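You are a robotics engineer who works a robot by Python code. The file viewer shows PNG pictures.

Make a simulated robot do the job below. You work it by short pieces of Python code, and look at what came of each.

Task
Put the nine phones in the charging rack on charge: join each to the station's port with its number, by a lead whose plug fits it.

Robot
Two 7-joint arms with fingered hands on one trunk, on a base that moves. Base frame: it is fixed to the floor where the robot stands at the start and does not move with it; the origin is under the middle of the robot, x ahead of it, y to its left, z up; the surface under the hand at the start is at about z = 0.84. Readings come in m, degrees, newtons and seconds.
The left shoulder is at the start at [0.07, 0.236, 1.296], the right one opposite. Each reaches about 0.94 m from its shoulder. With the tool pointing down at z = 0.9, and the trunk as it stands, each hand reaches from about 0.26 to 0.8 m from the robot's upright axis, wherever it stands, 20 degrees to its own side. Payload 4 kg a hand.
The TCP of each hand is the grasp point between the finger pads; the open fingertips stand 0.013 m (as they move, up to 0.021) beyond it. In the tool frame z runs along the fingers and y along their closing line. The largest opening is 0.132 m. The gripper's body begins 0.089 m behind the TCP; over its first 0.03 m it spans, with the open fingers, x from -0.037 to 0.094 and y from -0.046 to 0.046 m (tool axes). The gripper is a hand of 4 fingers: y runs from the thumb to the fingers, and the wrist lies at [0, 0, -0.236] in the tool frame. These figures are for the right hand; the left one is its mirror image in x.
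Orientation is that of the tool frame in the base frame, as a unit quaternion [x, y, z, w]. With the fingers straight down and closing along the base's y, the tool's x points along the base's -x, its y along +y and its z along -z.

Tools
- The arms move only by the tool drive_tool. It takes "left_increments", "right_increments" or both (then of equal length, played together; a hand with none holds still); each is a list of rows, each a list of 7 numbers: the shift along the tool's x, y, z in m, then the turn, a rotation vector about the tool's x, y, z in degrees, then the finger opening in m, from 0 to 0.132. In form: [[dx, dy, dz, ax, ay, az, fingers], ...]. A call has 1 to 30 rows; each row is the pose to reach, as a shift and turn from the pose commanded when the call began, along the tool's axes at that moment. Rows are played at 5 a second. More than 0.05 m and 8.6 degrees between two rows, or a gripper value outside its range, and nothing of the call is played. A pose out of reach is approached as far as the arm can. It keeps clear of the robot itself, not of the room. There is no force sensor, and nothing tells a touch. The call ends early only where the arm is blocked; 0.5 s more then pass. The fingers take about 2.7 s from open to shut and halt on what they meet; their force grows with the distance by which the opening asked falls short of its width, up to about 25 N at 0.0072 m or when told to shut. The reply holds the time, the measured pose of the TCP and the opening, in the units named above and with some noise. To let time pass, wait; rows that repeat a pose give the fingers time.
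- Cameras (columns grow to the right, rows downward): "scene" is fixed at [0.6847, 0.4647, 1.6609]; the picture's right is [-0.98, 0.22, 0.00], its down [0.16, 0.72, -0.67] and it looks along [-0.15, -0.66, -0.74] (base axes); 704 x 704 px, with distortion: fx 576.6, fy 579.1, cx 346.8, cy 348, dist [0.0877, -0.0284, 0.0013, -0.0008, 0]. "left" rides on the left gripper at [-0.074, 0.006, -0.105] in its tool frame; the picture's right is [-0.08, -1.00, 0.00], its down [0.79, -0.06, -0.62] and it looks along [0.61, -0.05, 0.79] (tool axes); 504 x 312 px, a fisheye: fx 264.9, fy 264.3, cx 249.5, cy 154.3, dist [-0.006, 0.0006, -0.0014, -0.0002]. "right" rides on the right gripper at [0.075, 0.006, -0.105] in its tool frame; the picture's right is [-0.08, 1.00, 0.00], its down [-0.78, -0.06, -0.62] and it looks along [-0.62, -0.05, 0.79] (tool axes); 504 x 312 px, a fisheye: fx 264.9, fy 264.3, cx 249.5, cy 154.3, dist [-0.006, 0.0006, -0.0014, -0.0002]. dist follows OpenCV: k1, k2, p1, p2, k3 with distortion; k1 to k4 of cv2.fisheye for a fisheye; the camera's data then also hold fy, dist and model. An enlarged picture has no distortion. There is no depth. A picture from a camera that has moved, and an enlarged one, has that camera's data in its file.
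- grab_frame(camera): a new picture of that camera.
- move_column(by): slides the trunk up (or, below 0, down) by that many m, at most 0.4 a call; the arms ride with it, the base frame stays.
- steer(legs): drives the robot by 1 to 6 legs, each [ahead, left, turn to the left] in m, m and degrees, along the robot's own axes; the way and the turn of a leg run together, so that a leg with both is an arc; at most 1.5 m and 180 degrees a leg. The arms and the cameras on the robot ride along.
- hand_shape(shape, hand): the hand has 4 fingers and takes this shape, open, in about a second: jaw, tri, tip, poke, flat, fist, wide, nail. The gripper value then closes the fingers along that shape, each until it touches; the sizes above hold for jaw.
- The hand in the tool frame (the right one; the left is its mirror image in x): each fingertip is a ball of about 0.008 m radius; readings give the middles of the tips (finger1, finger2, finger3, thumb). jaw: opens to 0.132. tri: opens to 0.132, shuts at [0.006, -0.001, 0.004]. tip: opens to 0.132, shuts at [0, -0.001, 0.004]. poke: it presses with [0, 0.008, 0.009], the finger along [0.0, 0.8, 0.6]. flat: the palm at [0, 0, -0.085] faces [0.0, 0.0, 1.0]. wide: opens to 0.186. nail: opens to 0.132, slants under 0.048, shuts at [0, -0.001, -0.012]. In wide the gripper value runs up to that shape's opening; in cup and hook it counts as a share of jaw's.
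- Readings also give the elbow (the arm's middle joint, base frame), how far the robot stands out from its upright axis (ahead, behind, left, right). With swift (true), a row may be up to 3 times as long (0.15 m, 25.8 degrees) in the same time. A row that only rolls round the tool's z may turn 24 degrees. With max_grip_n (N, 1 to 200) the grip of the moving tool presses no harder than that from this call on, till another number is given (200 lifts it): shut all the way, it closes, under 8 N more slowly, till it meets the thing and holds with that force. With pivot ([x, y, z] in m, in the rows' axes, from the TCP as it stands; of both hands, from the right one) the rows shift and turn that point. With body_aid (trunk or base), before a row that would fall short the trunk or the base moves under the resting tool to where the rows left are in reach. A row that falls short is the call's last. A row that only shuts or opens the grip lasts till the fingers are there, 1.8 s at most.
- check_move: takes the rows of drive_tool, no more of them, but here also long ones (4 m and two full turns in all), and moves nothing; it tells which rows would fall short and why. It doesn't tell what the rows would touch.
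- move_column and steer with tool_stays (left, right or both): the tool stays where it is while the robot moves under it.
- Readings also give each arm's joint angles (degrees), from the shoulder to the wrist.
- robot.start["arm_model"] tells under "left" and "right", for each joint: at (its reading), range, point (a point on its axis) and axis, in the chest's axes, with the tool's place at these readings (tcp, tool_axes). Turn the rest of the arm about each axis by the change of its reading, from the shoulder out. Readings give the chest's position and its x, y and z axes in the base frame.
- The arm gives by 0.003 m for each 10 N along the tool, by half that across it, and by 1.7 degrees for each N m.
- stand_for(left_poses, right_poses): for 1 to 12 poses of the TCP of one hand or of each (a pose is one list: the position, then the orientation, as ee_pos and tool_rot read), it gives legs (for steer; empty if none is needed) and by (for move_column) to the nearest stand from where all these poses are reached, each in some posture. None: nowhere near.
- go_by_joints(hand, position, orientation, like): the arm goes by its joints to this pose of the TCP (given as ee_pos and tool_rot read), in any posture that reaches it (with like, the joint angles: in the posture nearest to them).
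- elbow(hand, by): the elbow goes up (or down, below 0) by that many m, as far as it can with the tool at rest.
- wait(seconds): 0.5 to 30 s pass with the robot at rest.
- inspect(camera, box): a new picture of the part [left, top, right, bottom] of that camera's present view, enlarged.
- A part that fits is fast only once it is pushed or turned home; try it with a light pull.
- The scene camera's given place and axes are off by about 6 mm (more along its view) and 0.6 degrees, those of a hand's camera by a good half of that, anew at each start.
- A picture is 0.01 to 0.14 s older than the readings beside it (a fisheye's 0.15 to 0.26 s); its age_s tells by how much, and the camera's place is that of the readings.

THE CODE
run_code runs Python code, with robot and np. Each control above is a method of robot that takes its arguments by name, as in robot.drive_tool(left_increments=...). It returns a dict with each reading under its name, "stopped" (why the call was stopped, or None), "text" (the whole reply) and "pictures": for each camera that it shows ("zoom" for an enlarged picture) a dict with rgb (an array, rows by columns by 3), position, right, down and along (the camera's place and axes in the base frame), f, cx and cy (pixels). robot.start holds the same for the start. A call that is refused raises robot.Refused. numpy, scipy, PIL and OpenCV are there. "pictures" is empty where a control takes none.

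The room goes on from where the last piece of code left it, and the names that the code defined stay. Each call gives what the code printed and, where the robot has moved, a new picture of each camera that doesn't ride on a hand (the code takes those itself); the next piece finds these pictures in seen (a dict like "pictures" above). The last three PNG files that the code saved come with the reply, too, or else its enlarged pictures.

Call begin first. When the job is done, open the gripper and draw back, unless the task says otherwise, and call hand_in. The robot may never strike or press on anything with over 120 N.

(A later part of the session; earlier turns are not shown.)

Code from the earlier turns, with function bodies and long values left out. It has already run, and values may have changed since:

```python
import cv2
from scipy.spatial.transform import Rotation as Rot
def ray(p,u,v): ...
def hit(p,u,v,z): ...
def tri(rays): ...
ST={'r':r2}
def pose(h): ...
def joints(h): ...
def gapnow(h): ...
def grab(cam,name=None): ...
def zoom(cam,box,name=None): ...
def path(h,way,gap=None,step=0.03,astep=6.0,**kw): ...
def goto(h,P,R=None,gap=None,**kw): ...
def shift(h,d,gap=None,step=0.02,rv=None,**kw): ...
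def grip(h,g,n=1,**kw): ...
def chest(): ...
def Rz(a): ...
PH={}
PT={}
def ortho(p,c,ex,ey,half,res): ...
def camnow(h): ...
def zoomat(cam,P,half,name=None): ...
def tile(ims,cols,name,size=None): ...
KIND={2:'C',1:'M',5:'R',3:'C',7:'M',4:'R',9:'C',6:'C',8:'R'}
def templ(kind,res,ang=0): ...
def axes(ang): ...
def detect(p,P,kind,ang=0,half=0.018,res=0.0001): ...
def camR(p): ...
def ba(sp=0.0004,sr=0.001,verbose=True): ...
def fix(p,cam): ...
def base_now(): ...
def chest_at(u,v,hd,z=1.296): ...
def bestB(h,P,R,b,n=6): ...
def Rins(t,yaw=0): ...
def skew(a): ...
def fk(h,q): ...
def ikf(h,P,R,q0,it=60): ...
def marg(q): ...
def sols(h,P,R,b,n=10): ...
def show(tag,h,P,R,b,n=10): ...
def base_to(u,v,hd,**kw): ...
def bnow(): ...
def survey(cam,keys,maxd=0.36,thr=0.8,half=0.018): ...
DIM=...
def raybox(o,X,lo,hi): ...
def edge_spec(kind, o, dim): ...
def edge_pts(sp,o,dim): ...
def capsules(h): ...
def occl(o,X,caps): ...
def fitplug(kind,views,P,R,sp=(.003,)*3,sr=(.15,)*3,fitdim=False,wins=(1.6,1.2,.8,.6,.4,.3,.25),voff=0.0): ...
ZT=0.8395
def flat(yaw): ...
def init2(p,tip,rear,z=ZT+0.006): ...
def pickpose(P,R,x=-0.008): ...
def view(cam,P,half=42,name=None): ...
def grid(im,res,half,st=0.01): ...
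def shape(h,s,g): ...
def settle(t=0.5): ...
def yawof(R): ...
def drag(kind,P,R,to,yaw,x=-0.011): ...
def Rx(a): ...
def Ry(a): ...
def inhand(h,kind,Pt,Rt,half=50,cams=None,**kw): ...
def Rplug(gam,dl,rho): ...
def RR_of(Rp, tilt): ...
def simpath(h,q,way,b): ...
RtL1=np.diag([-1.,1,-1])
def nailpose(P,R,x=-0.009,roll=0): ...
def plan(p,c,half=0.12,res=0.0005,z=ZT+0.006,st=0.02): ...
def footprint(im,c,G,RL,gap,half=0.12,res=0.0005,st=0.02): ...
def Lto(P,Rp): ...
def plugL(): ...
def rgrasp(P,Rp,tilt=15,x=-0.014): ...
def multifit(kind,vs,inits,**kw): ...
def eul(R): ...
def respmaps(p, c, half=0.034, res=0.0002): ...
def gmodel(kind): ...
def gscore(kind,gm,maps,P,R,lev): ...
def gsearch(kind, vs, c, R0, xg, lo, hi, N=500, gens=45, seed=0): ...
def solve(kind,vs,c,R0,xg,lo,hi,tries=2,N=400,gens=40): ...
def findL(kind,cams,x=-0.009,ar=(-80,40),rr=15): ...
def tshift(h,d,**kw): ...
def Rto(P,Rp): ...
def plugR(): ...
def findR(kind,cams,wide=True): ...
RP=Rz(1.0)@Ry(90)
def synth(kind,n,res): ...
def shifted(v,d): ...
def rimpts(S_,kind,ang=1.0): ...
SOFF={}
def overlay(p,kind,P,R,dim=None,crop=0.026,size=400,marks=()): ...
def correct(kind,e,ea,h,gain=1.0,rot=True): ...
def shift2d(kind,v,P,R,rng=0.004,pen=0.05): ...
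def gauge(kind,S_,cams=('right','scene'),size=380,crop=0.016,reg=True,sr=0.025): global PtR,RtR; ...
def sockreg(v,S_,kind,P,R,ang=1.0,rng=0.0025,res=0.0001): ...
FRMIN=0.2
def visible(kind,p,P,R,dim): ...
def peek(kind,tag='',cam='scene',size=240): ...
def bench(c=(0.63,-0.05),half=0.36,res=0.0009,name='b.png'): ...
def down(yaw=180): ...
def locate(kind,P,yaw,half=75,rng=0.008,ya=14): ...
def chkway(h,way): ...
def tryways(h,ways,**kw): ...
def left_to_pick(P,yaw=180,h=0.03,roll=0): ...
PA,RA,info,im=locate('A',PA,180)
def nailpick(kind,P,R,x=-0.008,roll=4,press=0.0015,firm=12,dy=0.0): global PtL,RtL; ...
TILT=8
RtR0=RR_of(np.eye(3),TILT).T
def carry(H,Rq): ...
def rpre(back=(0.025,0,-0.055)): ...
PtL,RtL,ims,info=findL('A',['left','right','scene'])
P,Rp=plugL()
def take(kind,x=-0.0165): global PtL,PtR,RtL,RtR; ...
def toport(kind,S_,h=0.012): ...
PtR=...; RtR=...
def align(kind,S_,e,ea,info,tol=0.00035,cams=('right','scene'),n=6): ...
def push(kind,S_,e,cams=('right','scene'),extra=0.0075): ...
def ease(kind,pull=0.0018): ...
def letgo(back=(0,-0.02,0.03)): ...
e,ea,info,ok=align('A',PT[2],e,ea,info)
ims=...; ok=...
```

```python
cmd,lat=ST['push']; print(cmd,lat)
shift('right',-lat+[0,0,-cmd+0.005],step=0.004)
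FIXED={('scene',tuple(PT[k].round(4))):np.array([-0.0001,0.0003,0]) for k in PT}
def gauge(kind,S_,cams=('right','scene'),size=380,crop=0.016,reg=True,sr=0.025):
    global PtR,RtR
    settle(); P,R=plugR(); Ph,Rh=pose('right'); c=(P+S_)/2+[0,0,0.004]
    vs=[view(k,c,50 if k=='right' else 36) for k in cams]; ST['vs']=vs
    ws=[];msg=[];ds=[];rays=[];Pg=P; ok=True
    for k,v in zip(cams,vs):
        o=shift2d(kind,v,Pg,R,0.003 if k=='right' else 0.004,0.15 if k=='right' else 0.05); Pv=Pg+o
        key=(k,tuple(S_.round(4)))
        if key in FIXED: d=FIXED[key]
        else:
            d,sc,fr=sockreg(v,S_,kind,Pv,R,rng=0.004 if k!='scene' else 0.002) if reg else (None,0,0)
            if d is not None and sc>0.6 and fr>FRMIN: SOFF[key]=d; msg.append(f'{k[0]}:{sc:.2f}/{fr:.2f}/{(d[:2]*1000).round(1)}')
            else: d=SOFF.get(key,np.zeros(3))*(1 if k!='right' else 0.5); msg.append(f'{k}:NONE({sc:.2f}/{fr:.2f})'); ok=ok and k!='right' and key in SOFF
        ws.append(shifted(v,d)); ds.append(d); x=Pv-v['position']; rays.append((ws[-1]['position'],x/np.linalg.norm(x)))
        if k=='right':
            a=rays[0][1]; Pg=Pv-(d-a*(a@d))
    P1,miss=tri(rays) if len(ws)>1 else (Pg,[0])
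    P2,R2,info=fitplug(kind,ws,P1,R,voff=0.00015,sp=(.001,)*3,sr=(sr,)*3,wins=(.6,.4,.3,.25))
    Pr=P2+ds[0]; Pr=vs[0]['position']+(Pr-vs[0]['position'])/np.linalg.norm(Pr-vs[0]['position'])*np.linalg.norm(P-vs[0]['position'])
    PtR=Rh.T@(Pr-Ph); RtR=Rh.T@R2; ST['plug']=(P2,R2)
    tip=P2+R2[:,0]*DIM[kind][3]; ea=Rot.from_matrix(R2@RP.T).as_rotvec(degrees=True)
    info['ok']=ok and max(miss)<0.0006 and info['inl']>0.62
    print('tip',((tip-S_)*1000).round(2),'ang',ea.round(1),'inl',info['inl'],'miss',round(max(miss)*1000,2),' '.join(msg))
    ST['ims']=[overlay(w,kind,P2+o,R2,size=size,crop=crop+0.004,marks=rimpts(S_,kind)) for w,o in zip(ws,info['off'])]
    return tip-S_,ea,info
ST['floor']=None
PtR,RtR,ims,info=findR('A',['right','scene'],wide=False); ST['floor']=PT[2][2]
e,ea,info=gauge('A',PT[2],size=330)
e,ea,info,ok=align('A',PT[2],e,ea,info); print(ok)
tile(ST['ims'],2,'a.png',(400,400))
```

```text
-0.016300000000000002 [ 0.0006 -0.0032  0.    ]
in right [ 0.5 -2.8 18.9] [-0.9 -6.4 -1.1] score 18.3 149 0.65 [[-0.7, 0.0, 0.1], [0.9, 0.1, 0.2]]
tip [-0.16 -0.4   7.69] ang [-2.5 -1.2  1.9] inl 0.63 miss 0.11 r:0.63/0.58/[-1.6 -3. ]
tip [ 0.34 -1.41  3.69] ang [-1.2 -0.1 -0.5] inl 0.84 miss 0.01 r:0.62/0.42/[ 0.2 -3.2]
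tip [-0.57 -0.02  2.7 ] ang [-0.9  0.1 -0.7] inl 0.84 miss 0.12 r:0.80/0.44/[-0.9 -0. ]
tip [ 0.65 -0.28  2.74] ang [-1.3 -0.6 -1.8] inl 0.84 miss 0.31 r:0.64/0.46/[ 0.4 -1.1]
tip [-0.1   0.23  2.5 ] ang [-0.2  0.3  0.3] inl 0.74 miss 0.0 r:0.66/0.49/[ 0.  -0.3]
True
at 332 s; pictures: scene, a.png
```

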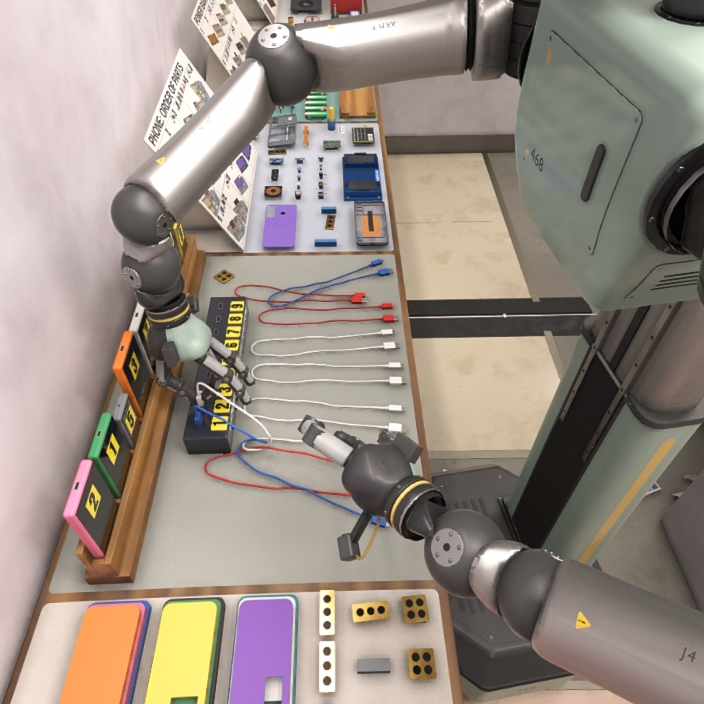

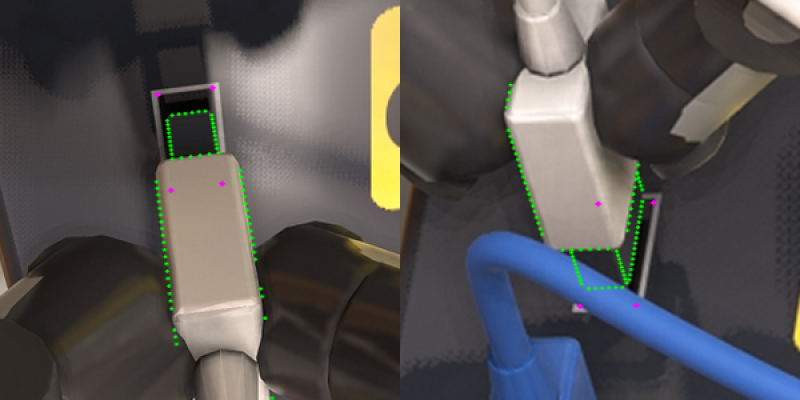

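```python
def push(kind,S_,e,cams=('right','scene'),extra=0.0075):
    l=DIM[kind][3]; cmd=e[2]; lat=np.zeros(3); zt=pose('right')[1][:,2]*[1,1,0]; ims=[]; ST['S']=S_; ST['floor']=S_[2]
    d=np.array([-e[0]*0.5,-e[1]*0.5,-e[2]-0.0025]); inside=False
    for i in range(9):
        shift('right',d,step=0.002); cmd+=d[2]; lat+=d*[1,1,0]*(i>0); ST['push']=(cmd,lat.copy())
        e,ea,info=gauge(kind,S_,cams,size=260); ims+=ST['ims']
        inside=inside or e[2]<-0.0021
        if not inside and cmd<-0.005:
            print('did not enter'); shift('right',-lat+[0,0,-cmd+0.003],step=0.003); return False,ims
        if np.abs(ea[:2]).max()>7: print('leans'); return False,ims
        if cmd<-(l+extra)+0.0003: break
        dz=min(0.0035 if inside else 0.003,cmd+l+extra); g=(e-ST['plug'][1][:,0]*(l+0.0165)*(1 if inside else 0))*[1,1,0]
        fb=-np.clip(g,-0.0012,0.0012)*(0.9 if info['ok'] else 0.4)
        d=np.array([0,0,-dz])-2.6*zt*dz*(0.5 if e[2]>-l+0.001 else 1)+fb
    print('cmd',round(cmd*1000,1),'lat',(lat*1000).round(1)); return e[2]<-l+0.0013,ims
ok,ims=push('A',PT[2],e); print(ok); tile(ims,4,'a.png',(240,240))
```

```text
tip [ 0.05  0.39 -0.44] ang [ 0.7 -0.7  0.2] inl 0.82 miss 0.19 r:0.70/0.37/[-0.1 -0.7]
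tip [ 0.45 -0.3  -2.58] ang [ 1.2 -0.   3. ] inl 0.76 miss 0.47 right:NONE(0.58/0.16)
tip [-0.09 -0.42 -3.51] ang [2.  0.8 1.2] inl 0.8 miss 0.17 r:0.72/0.21/[ 0.3 -0.7]
tip [-0.27 -1.46 -8.33] ang [ 1.3  0.2 -1.2] inl 0.79 miss 0.49 right:NONE(0.30/0.43)
tip [-0.52 -0.06 -7.85] ang [ 0.5  0.5 -2.2] inl 0.69 miss 0.56 right:NONE(0.53/0.19)
tip [ 0.24 -0.06 -8.69] ang [ 0.7  0.4 -0.5] inl 0.76 miss 0.33 right:NONE(0.47/0.16)
cmd -16.3 lat [ 2.5 -2.5  0. ]
True
at 339 s; pictures: scene, a.png
```

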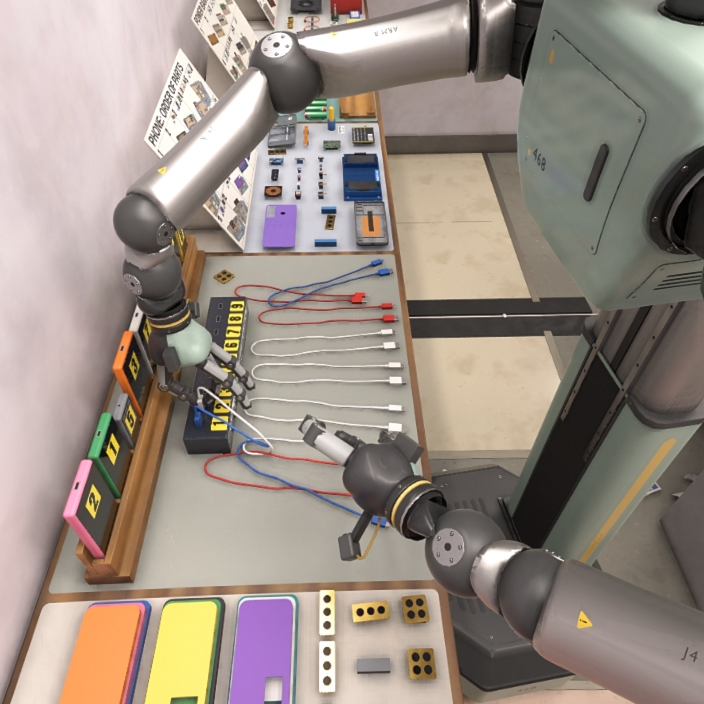

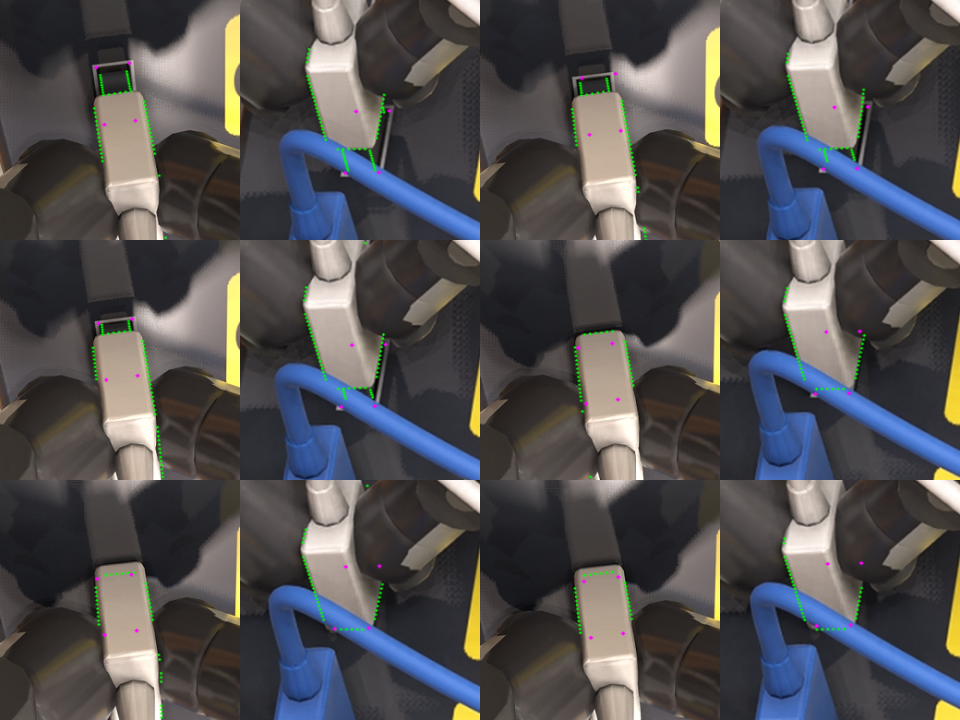

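```python
def finishA():
    ims=ease('A'); letgo(); ST['floor']=None; shift('right',[0,-0.04,0.06],step=0.03); bv=base_now()[1]
    path('right',[([0.72,bv-0.2,1.08],Rins(15,40))]); return ims
ims=finishA(); ims.append(peek('A','free')); tile(ims,4,'a.png')
base_to(0.19,-0.07,10); v=bench(name='b.png')
def getA(P,yaw=180,roll=5,dy=-0.001,x=-0.006,kind='A'):
    global PA,RA
    shape('left','nail',DIM[kind][1]+0.008)
    if not left_to_pick(P,yaw,h=0.03,roll=roll): return None
    PA,RA,info,im=locate(kind,P,yaw)
    if info['inl']<0.65: return [im]
    ims,info=nailpick(kind,PA,RA,x=x,roll=roll,dy=dy); ST['picked']=gapnow('left')>DIM[kind][1]-0.0105
    return [im]+ims
ST['picked']=False; ims=getA([0.475,0.040,0.8435],176); tile(ims,2,'c.png')
```

```text
pushed side -0.10 up -0.03 mm (as height -0.04) 0.75 [0.8044 0.0304 0.9053] 0.0071
eased side 0.05 up -0.11 mm (as height -0.18) 0.78 [0.8037 0.0293 0.9054] 0.007
pulled side 0.10 up -0.13 mm (as height -0.21) 0.72 [0.8035 0.0292 0.9058] 0.0069
free side 0.03 up -0.21 mm (as height -0.34) 0.73 [ 0.7206 -0.1981  1.0809] 0.0213
loc [0.4742 0.0501 0.8436] 169.9 10.5 158 0.57
at 356 s; pictures: scene, a.png, b.png, c.png
```

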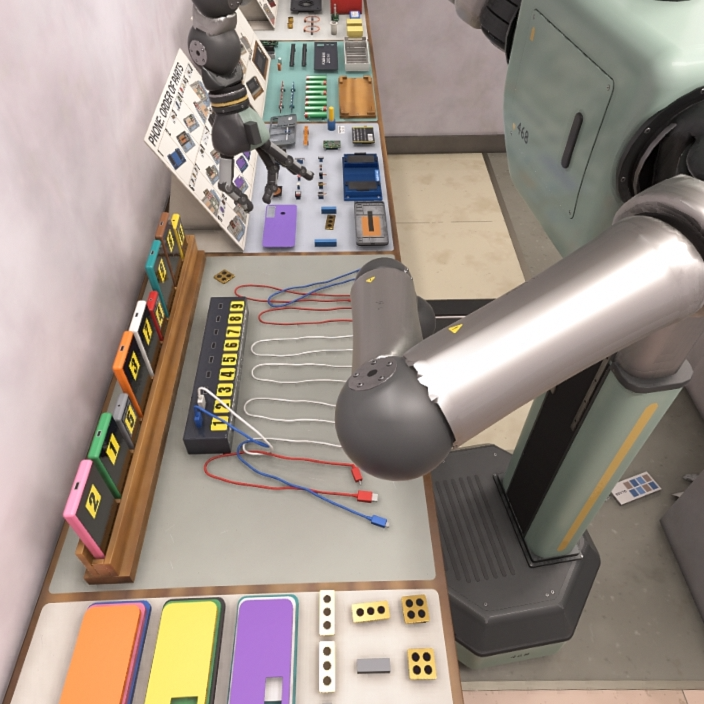

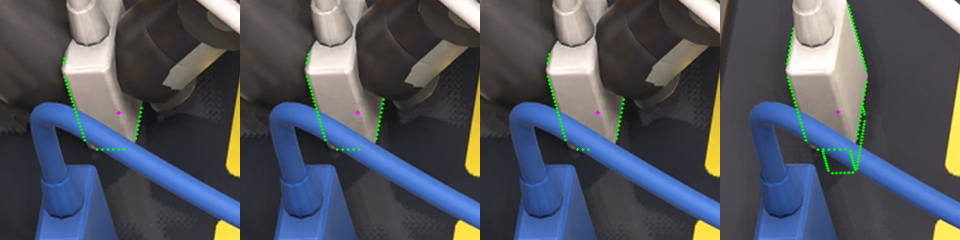

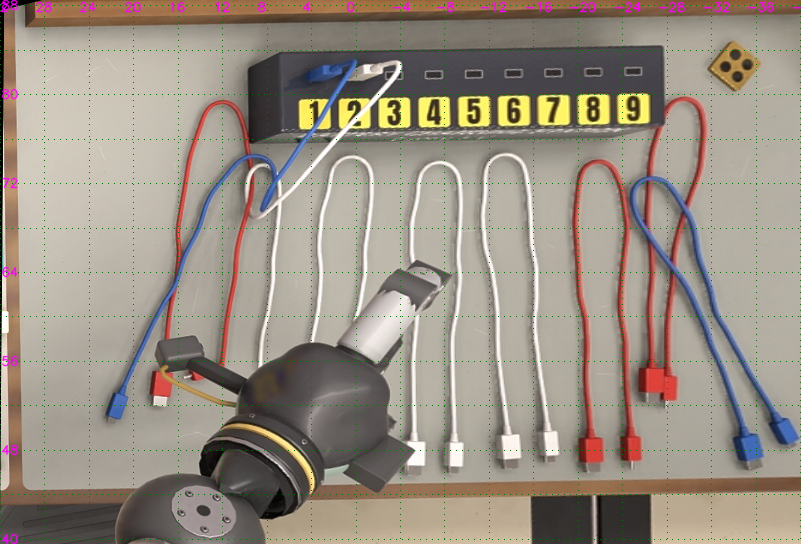

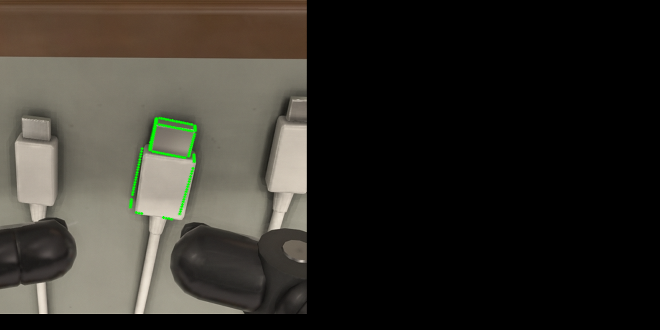

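```python
left_to_pick([0.474,0.051,0.8435],172,h=0.05,roll=5)
PA,RA,info,im=locate('A',[0.474,0.051],172)
G,RL=nailpose(PA,RA,-0.006,5)
vv=view('left',G+[0.0,-0.02,0],150)
tile([cv2.resize(im,(481,481)),footprint(plan(vv,G+[0,-0.03,0]),G+[0,-0.03,0],G,RL,0.024)],2,'a.png'); print(bnow(),chest()[0],pose('left')[0])
```

```text
loc [0.4739 0.0504 0.8437] 173.0 23.7 158 0.68
(np.float64(0.19127115932203598), np.float64(-0.06617094235088644), np.float64(9.9), np.float64(1.3702)) [ 0.2012 -0.0641  1.3702] [0.4829 0.0486 0.8893]
at 357 s; pictures: scene, a.png
```

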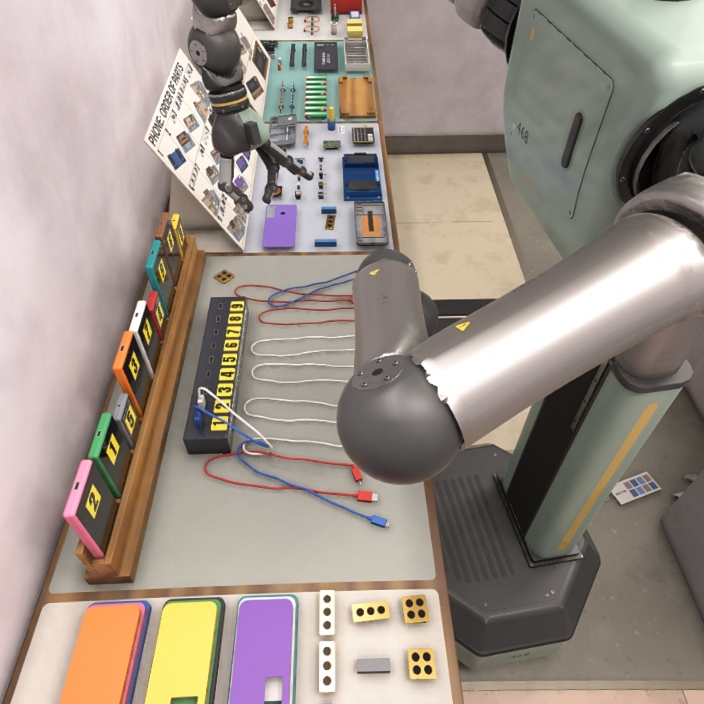

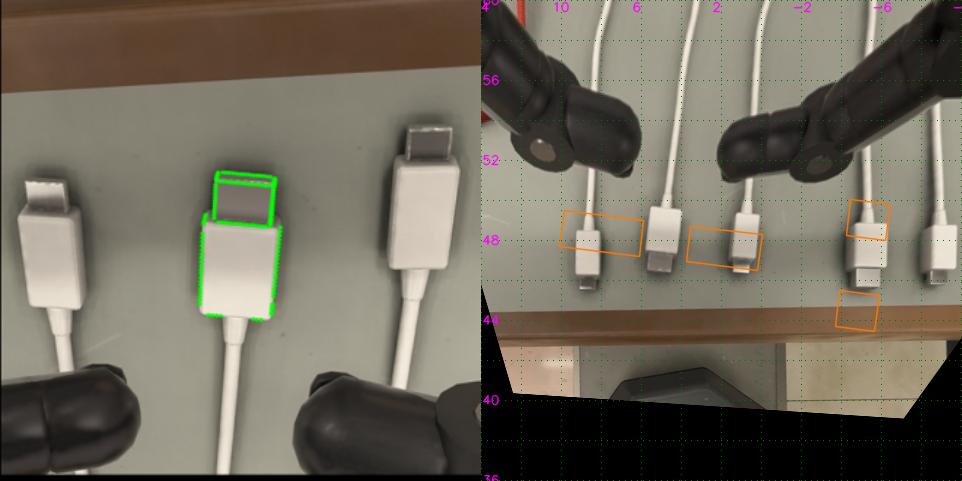

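```python
def portcheck(cam,ks,phs=()):
    settle(); out=[]
    for key in [('t',k) for k in ks]+[('p',k) for k in phs]:
        P=(PT if key[0]=='t' else PH)[key[1]]; v=view(cam,P)
        if v is None: continue
        X,sc,im=detect(v,P,'A' if key[0]=='t' else KIND[key[1]],1.0,half=0.018)
        if sc>0.78: out.append((key,X-P,v['position']))
    return out
for P,R in [([0.78,-0.25,1.0],Rins(10,0)),([0.79,-0.2,0.97],Rins(0,0))]:
    goto('right',P,R); o=portcheck('right',[4,5,7,9]); print([(k[1],(d[:2]*1000).round(1).tolist()) for k,d,_ in o])
path('right',[([0.76,-0.25,1.05],Rins(10,20)),([0.72,-0.27,1.08],Rins(15,40))])
tile([np.zeros((8,8,3),np.uint8)],1,'a.png')
```

```text
[(4, [0.4, -2.5]), (5, [0.4, -2.4]), (7, [0.4, -1.9]), (9, [0.3, -1.5])]
[(4, [0.9, -0.4]), (5, [0.9, -0.4]), (7, [0.8, -0.2]), (9, [0.7, -0.1])]
at 364 s; pictures: scene, a.png
```

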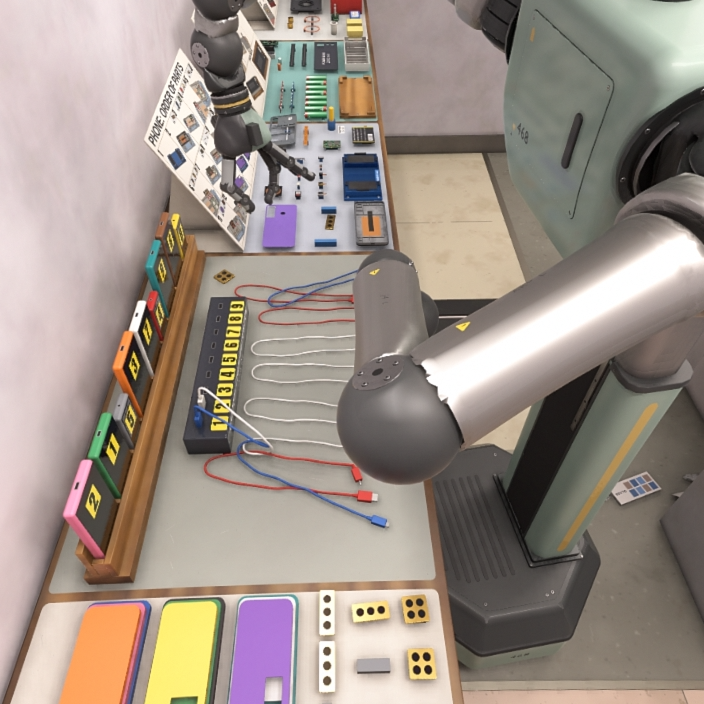

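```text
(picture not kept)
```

```python
def pickpose(P,R,x=-0.008):
    RL=down(yawof(R)); G=P+R@np.array([x,0,0])+RL@np.array([0,0.0013,0]); G[2]=ZT+0.0125
    return G,RL
def pull(kind,P,R,to,yaw):
    global PA,RA
    shift('left',[0,0,max(0,0.885-pose('left')[0][2])+0.001]); shape('left','tip',DIM[kind][1]+0.008)
    PA,RA=drag(kind,P,R,to,yaw); return PA,RA
def getA(P,yaw=180,roll=5,dy=-0.001,x=-0.006,kind='A',to=None,rng=0.012):
    global PA,RA
    ST['picked']=False; shape('left','nail' if to is None else 'tip',DIM[kind][1]+0.008); ims=[]
    if not left_to_pick(P,yaw,h=0.045,roll=roll if to is None else 0): return ims
    PA,RA,info,im=locate(kind,P,yaw,rng=rng); ims.append(im)
    if info['inl']<0.6: return ims
    if to is not None:
        PA,RA=pull(kind,PA,RA,to[:2],to[2]); shape('left','nail',DIM[kind][1]+0.008)
        left_to_pick(PA,to[2],h=0.035,roll=roll); PA,RA,info,im=locate(kind,PA,to[2]); ims.append(im)
        if info['inl']<0.6: return ims
    im,info=nailpick(kind,PA,RA,x=x,roll=roll,dy=dy); ST['picked']=gapnow('left')>DIM[kind][1]-0.0105
    return ims+im
def present(kind,dv=0.06,Rq=None,z=1.02,u=0.67):
    global PtL,RtL
    H=np.array([u,base_now()[1]+dv,z]); Rq=Rplug(48,35,70) if Rq is None else Rq
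    if not carry(H,Rq): return []
    RtL=RtL@Ry(-6)
    if not rpre(): return []
    PtL,RtL,ims,info=findL(kind,['left','right','scene'],x=-0.006,ar=(-65,25)); print(joints('left'),joints('right'))
    return ims
ims=getA([0.474,0.0504,0.8435],173,to=(0.440,0.047,180))
if ST['picked']: ims+=present('A')
tile(ims,3,'a.png',(280,280))
```

```text
loc [0.4741 0.0501 0.8435] 173.4 22.1 138 0.88
drag gaps 0.0113 0.0112
loc [0.4408 0.0475 0.8437] 178.6 22.0 143 0.84
pick gap 0.0092 0.0084 0.0073 dz [-0.0005 -0.0009 -0.0004]
in left [-5.9 -2.6 -2.7] [-1.5  0.1 -0. ] score 13.1 102 0.88 [[-0.0, -0.0, 0.0]]
short right 0.0484 2.6 [  85.9   67.4  -94.2  144.9  -39.6  -26.2 -138.5] ['right hand out of reach, approached as far as the arm can: row 17 (row 17: joint 4 at its end (1 is at the shoulder); short by 0.003 m and 3.0 degrees)']
at 399 s; pictures: scene, a.png
```

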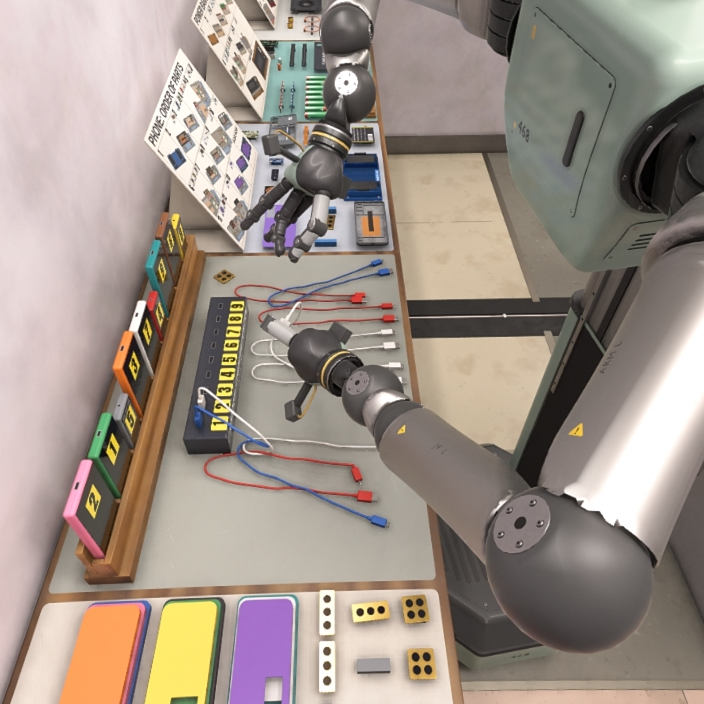

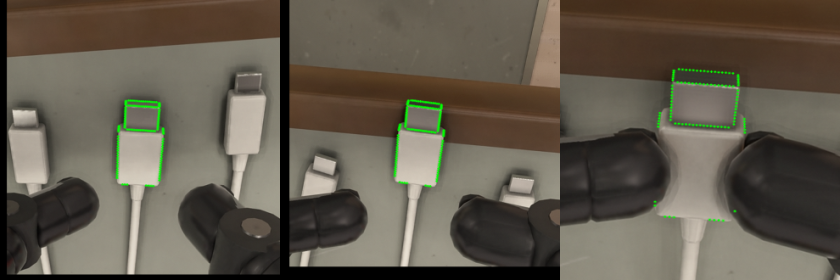

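```python
def rpre(back=(0.025,0,-0.05)):
    P,Rp=plugL(); G,RRt=rgrasp(P,Rp,TILT,-0.0155); pre=G+RRt@np.array(back); P0,R0=pose('right')
    if np.linalg.norm(P0-pre)<0.09: return tryways('right',[[(pre,RRt)]])
    far=pre+[0.02,-0.035,0.02]
    return tryways('right',[[(far+[0.02,-0.06,0.01],Rins(20,80)),(far,RRt),(pre,RRt)],[(far,RRt),(pre,RRt)]],step=0.035,astep=7.5)
def present(kind,dv=0.06,Rq=None,z=1.025,u=0.70):
    global PtL,RtL
    H=np.array([u,base_now()[1]+dv,z]); Rq=Rplug(50,37,70) if Rq is None else Rq; ST['pres']=False
    if not carry(H,Rq): return []
    RtL=RtL@Ry(-6)
    if not rpre(): return []
    PtL,RtL,ims,info=findL(kind,['left','right','scene'],x=-0.006,ar=(-65,25)); print(joints('left'),joints('right')); ST['pres']=info['inl']>0.75
    return ims
shift('left',[0.03,0,0.005]); print(rpre())
PtL,RtL,ims,info=findL('A',['left','right','scene'],x=-0.006,ar=(-65,25)); print(joints('left'),joints('right'))
tile(ims,3,'a.png',(280,280))
def plugA(k):
    global PtR,RtR
    ST['took']=False; ST['floor']=None; ims=take('A'); ST['log']=ims
    if not(ST['took'] and toport('A',PT[k])): return False
    PtR,RtR,im,info=findR('A',['right','scene'],wide=False); ST['log']=ims=ims[:2]+im
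    goto('right',*Rto(PT[k]+[0,0,0.0088+0.008],RP),step=0.012)
    return insA(k)
def insA(k):
    ST['floor']=PT[k][2]
    for attempt in range(2):
        e,ea,info=gauge('A',PT[k],size=260)
        e,ea,info,ok=align('A',PT[k],e,ea,info); ST['log']+=ST['ims']
        if not ok: return False
        ok,ims=push('A',PT[k],e); ST['log']+=ims[-2:]
        if ok or len(ims)>4: return ok
    return False
if info['inl']>0.75:
    ok=plugA(3); print(ok); tile(ST['log'],4,'b.png',(240,240))
```

```text
True
in left [-7.2 -2.3 -0.5] [ 1.2 -3.6 -0.6] score 35.0 242 0.79 [[-0.1, -0.1, 0.4], [0.2, -0.0, -0.1], [-0.2, 0.3, -0.3]]
[  73.9   45.8 -121.1  115.    19.8   -7.1  -79.9] [  78.7   61.4  -96.1  135.7  -29.9  -28.6 -150.1]
take err [-0.6  1.6  0. ]
right gap 0.0031 0.0021
in right [ 3.7 -1.9 20.9] [-0.7 -4.8 -0.2] score 32.3 299 0.74 [[0.3, 0.5, 0.2], [-0.8, -0.8, -0.4], [-0.1, 0.1, -0.1]]
in right [ 1.9 -3.8 20.3] [ 0.1 -6.   1.5] score 25.1 154 0.87 [[-0.2, 0.0, -0.1], [0.2, 0.1, -0.1]]
tip [-0.31  0.6  11.53] ang [-1.7 -0.7  0.2] inl 0.8 miss 0.01 r:0.71/0.80/[ 0.2 -2.9]
tip [-0.91 -0.04  4.18] ang [-0.6 -0.1 -0. ] inl 0.74 miss 0.02 r:0.83/0.49/[-1.2 -1.6]
tip [-0.09 -0.2   2.31] ang [0.1 0.2 0.4] inl 0.73 miss 0.17 r:0.68/0.41/[-0.4 -0.1]
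tip [ 0.08  0.34 -0.87] ang [-0.1 -0.1  1.2] inl 0.78 miss 0.1 r:0.76/0.34/[-0.1 -0.7]
tip [-0.03 -0.19 -2.5 ] ang [-0.5  1.2  1.6] inl 0.79 miss 0.04 r:0.78/0.31/[-0.2 -0.6]
tip [-0.15 -0.17 -3.7 ] ang [-0.4  2.1  0.3] inl 0.92 miss 0.05 r:0.90/0.25/[-0.2 -0.2]
tip [-0.6  -0.79 -7.79] ang [-0.5  1.1 -1.9] inl 0.84 miss 0.78 right:NONE(0.61/0.12)
tip [-0.46 -0.62 -8.45] ang [-0.1  1.  -2. ] inl 0.75 miss 0.54 right:NONE(0.70/0.17)
tip [-0.45 -0.58 -8.39] ang [-0.2  1.  -1.9] inl 0.77 miss 0.62 right:NONE(0.61/0.19)
cmd -16.3 lat [ 0.9 -2.4  0. ]
True
at 428 s; pictures: scene, a.png, b.png
```

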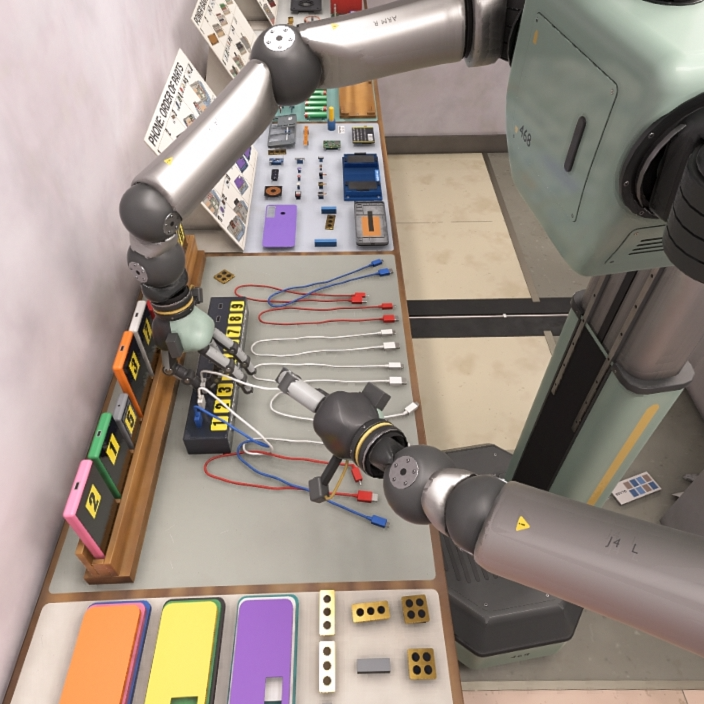

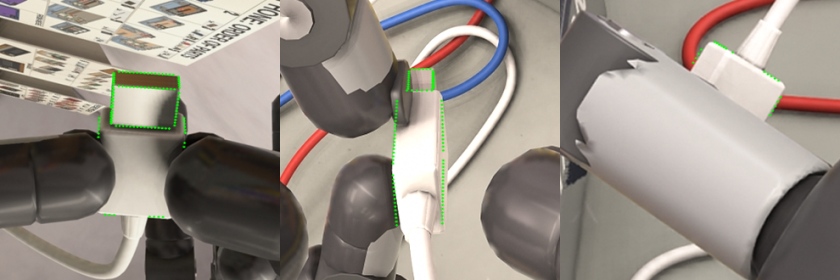

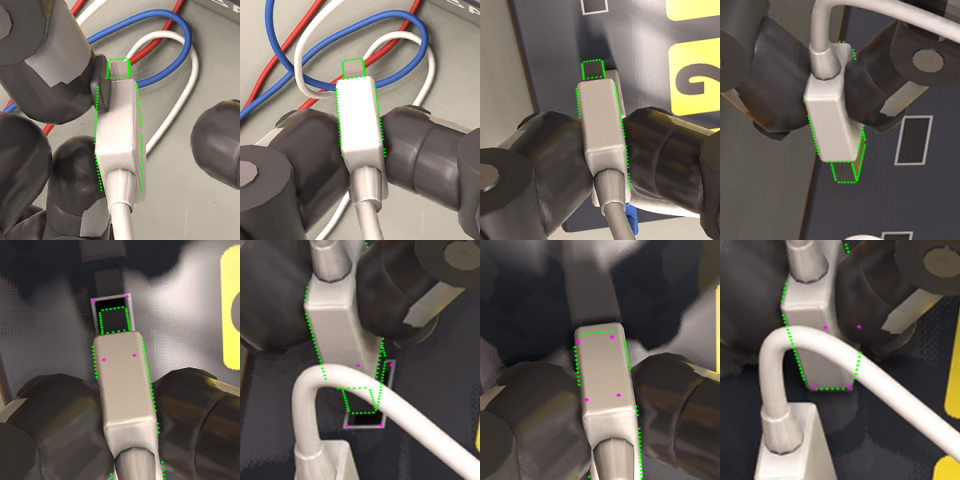

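```python
ims=finishA(); ims.append(peek('A','free'))
P0,R0=pose('left'); goto('left',[0.62,0.40,1.08],R0)
v=bench(name='b.png'); print(joints('left'))
```

```text
pushed side 0.23 up 0.48 mm (as height 0.75) 0.82 [ 0.8057 -0.0038  0.9037] 0.0034
eased side 0.27 up 0.19 mm (as height 0.30) 0.84 [ 0.8055 -0.0035  0.9058] 0.0034
pulled side 0.25 up 0.07 mm (as height 0.10) 0.77 [ 0.8055 -0.0036  0.9061] 0.0031
free side -0.10 up 0.17 mm (as height 0.26) 0.73 [ 0.7216 -0.2664  1.0801] 0.0236
[  82.4   89.8 -114.7   94.1   -3.5   54.9  -85.3]
at 438 s; pictures: scene, b.png
```

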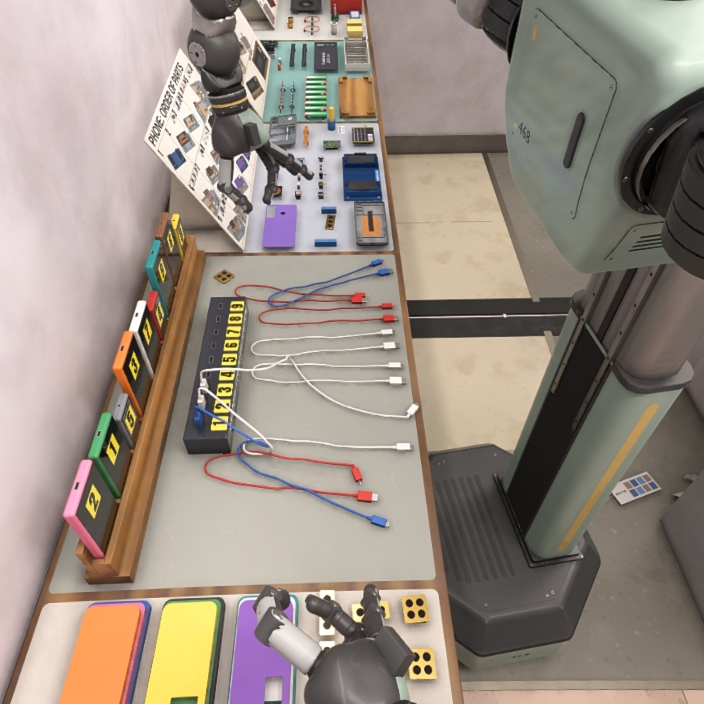

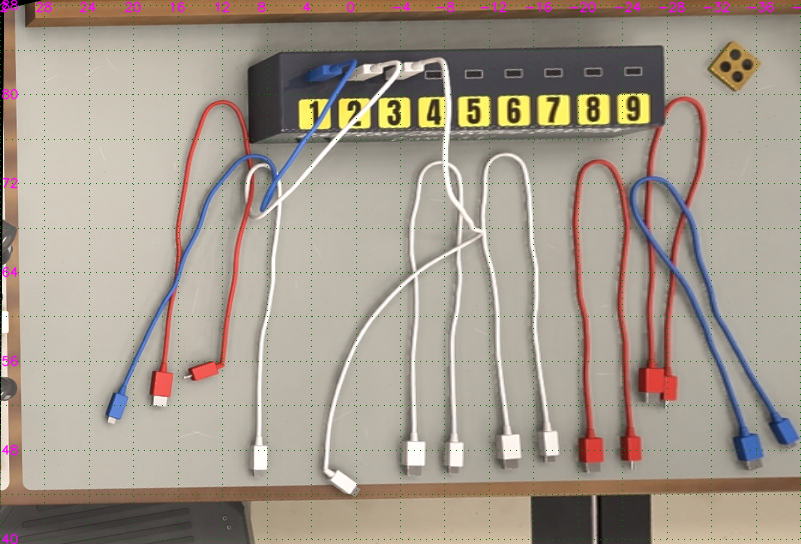

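```python
show('ph3','right',PH[3]+[0,0,0.03],Rins(8),bnow(),4); show('ph3 hi','right',PH[3]+[0,0,0.07],Rins(8),bnow(),4)
shape('left','nail',0.020)
print(left_to_pick([0.447,0.0,0.8435],232,h=0.045,roll=4),joints('left'))
PA,RA,info,im=locate('C',[0.447,0.0],232,rng=0.01,ya=20)
print(fitplug('C',ST['vs'],PA,RA,sp=(.002,.002,.0003),sr=(.02,.02,.05),fitdim=True,wins=(.8,.5,.35,.25))[2])
G,RL=nailpose(PA,RA,-0.005,4)
vv=view('left',G+[0.0,-0.02,0],150)
tile([overlay(ST['vs'][0],'C',PA,RA,size=481,crop=0.03),footprint(plan(vv,G+[0.03,-0.03,0]),G+[0.03,-0.03,0],G,RL,0.02)],2,'a.png')
```

```text
ph3 [(12, [99, -8, -135, 35, -58, 46, -25], np.float64(1.4))]
ph3 hi [(11, [103, -8, -136, 37, -59, 50, -25], np.float64(1.43))]
True [  78.9    9.  -119.3  125.4  -68.5  -30.6  155.4]
loc [0.4451 0.0026 0.8434] 233.8 20.1 109 0.9
{'n': 105, 'inl': 1.0, 'dim': array([0.0217, 0.012 , 0.008 , 0.0063, 0.0082, 0.0002]), 'off': array([[ 0.,  0., -0.]]), 'sd': array([0.0002, 0.    , 0.0003, 0.0167, 0.0195, 0.0049])}
at 448 s; pictures: scene, a.png
```

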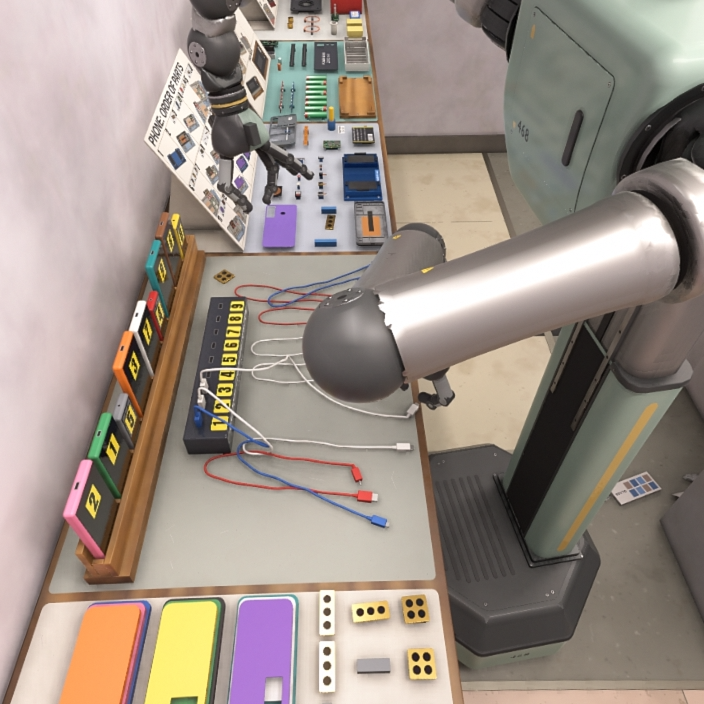

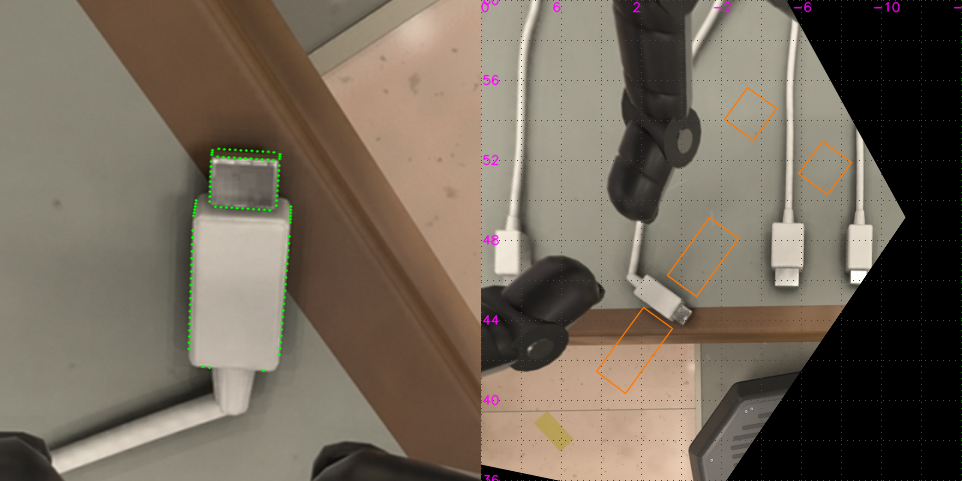

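```python
ims,info=nailpick('C',PA,RA,x=-0.005,roll=3,dy=0.0)
print(gapnow('left'))
def carry(H,Rq):
    P,Rp=plugL(); y0=yawof(Rp)
    w=[Lto(P+[0.025,0,0.06],Rp)]
    if not 130<y0<200: w.append(Lto(P+[0.06,0,0.11],Rz(170)))
    w+=[Lto([0.6*0.5+H[0]*0.45,(P[1]+H[1])/2,H[2]-0.02],Rplug(115,12,25)),Lto(H+[-0.01,0,0],Rplug(80,25,50)),Lto(H,Rq)]
    return tryways('left',[w],step=0.03,astep=6)
if gapnow('left')>0.002:
    shift('left',[0.02,0,0.04]); base_to(0.2,-0.0,15)
    ims+=present('C',dv=0.07,z=1.06)
tile(ims,4,'a.png',(260,260)); p=grab('right','b.png')
```

```text
pick gap 0.0062 0.0054 0.0044 dz [-0.0026 -0.0008  0.0003]
in left [-3.5 -2.  -3.2] [ 1.6 -1.6  0.2] score 11.4 86 0.79 [[-0.0, -0.0, 0.0]]
0.0044
in left [-4.5 -2.7 -7.5] [ 10.5  -3.  -12.1] score 4.8 140 0.45 [[0.0, -0.1, 0.2], [-0.2, -0.1, -0.3], [0.0, 0.1, -0.1]]
[  77.1   42.2 -123.7  115.2   23.9   -6.3  -76.7] [ 103.5   63.  -115.9  139.8  -29.5  -25.2 -138.9]
at 471 s; pictures: scene, a.png, b.png
```

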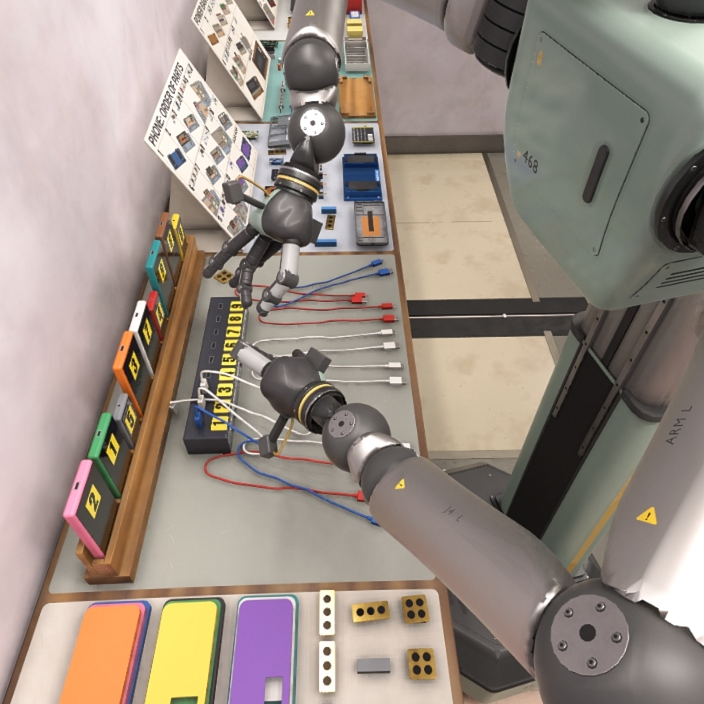

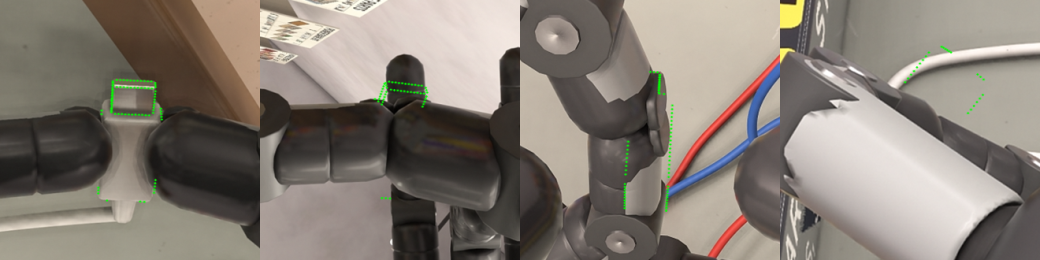

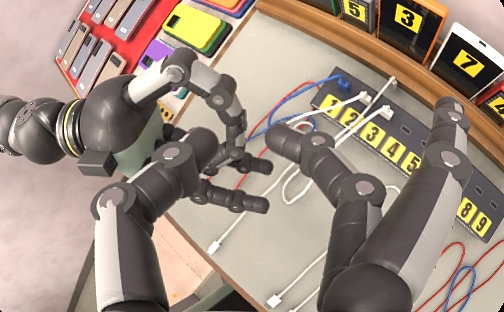

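```python
grip('left',0.02)
P0,R0=pose('left'); path('left',[([0.66,0.2,1.08],R0),([0.62,0.42,1.1],R0)])
path('right',[([0.72,-0.1,1.12],Rins(15,60)),([0.78,-0.08,1.04],Rins(5,0))]); settle()
z=zoom('scene',[150,330,330,510],'a.png'); zr=view('right',[0.83,0.02,0.87],110,'b.png'); zs=view('scene',[0.85,0.03,0.86],35,'c.png')
```

```text
at 483 s; pictures: scene, a.png, b.png, c.png
```

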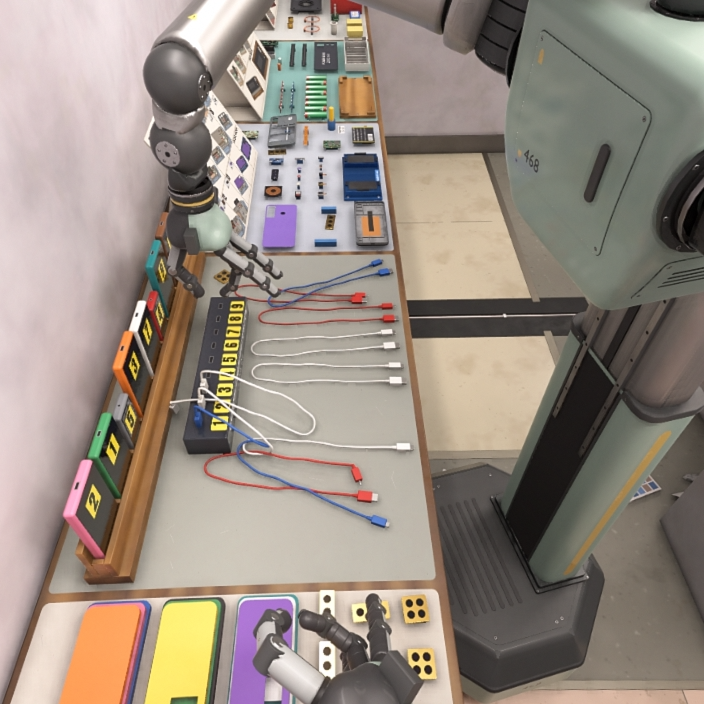

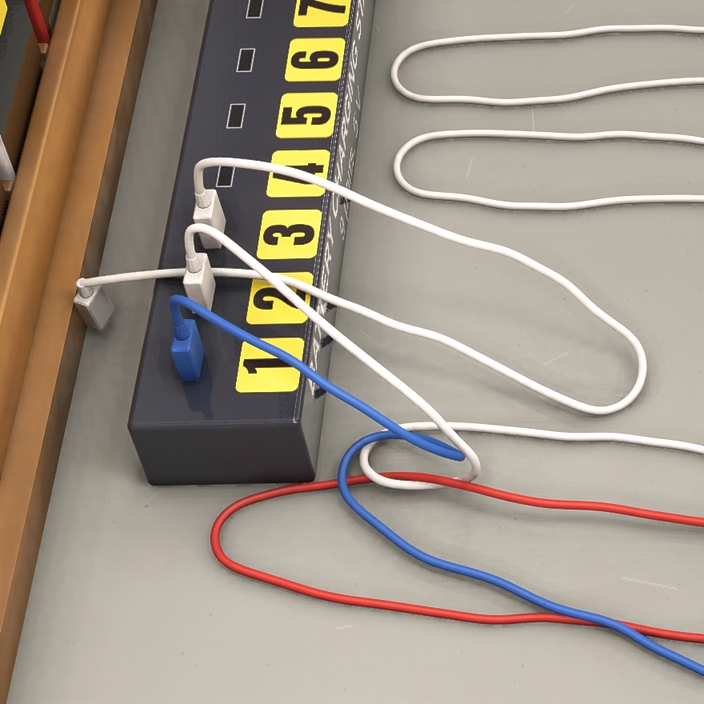

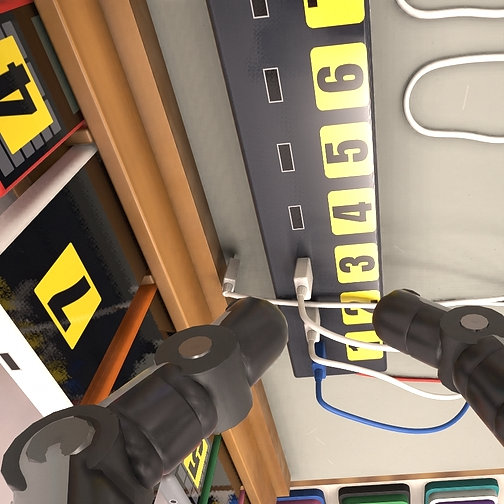

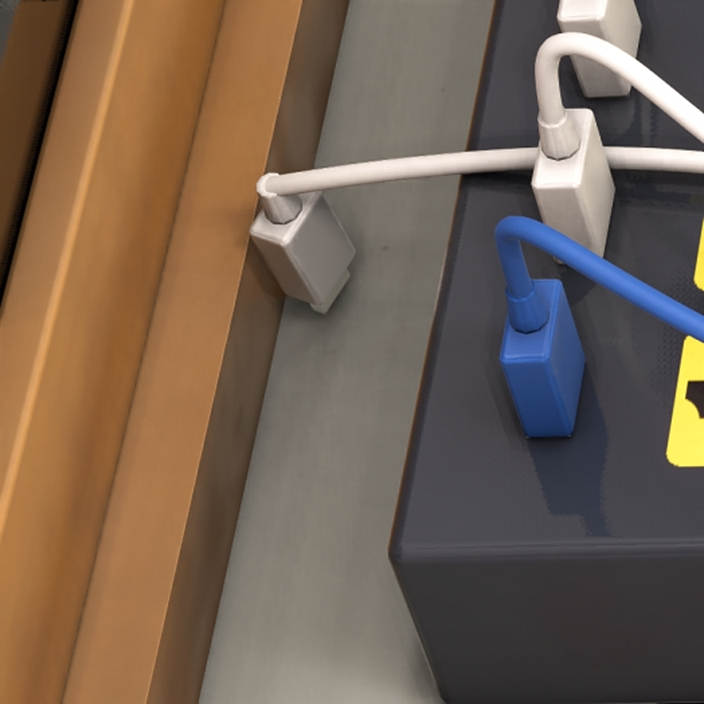

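```python
zf=fix(z,'scene')
print(hit(zf,312,285,0.888),hit(zf,440,336,0.845),hit(zf,600,410,0.842),hit(zf,640,370,0.842),hit(zf,520,262,0.845))
print(tri([ray(zs,268,185),ray(zr,226,293)]))
path('right',[([0.76,-0.15,1.1],Rins(10,20)),([0.72,-0.25,1.1],Rins(15,40))])
shape('left','tip',0.03)
print(tryways('left',[[([0.68,0.2,1.08],Rplug(85,20,35)@RtL1.T),([0.69,0.08,1.02],down(130)),([0.71,0.03,0.96],down(165))]]),joints('left')); settle()
vl=view('left',[0.73,0.02,0.87],110,'a.png'); p=grab('left','b.png')
```

```text
[0.7591 0.0266 0.888 ] [0.71   0.0225 0.845 ] [0.6387 0.0595 0.842 ] [0.6222 0.039  0.842 ] [ 0.6776 -0.0179  0.845 ]
(array([0.8606, 0.017 , 0.8777]), [0.0001760915192160818, 0.00017609151921613132])
True [  89.4   -7.7 -109.3   73.1  -71.3    4.8   51.5]
at 496 s; pictures: scene, a.png, b.png
```

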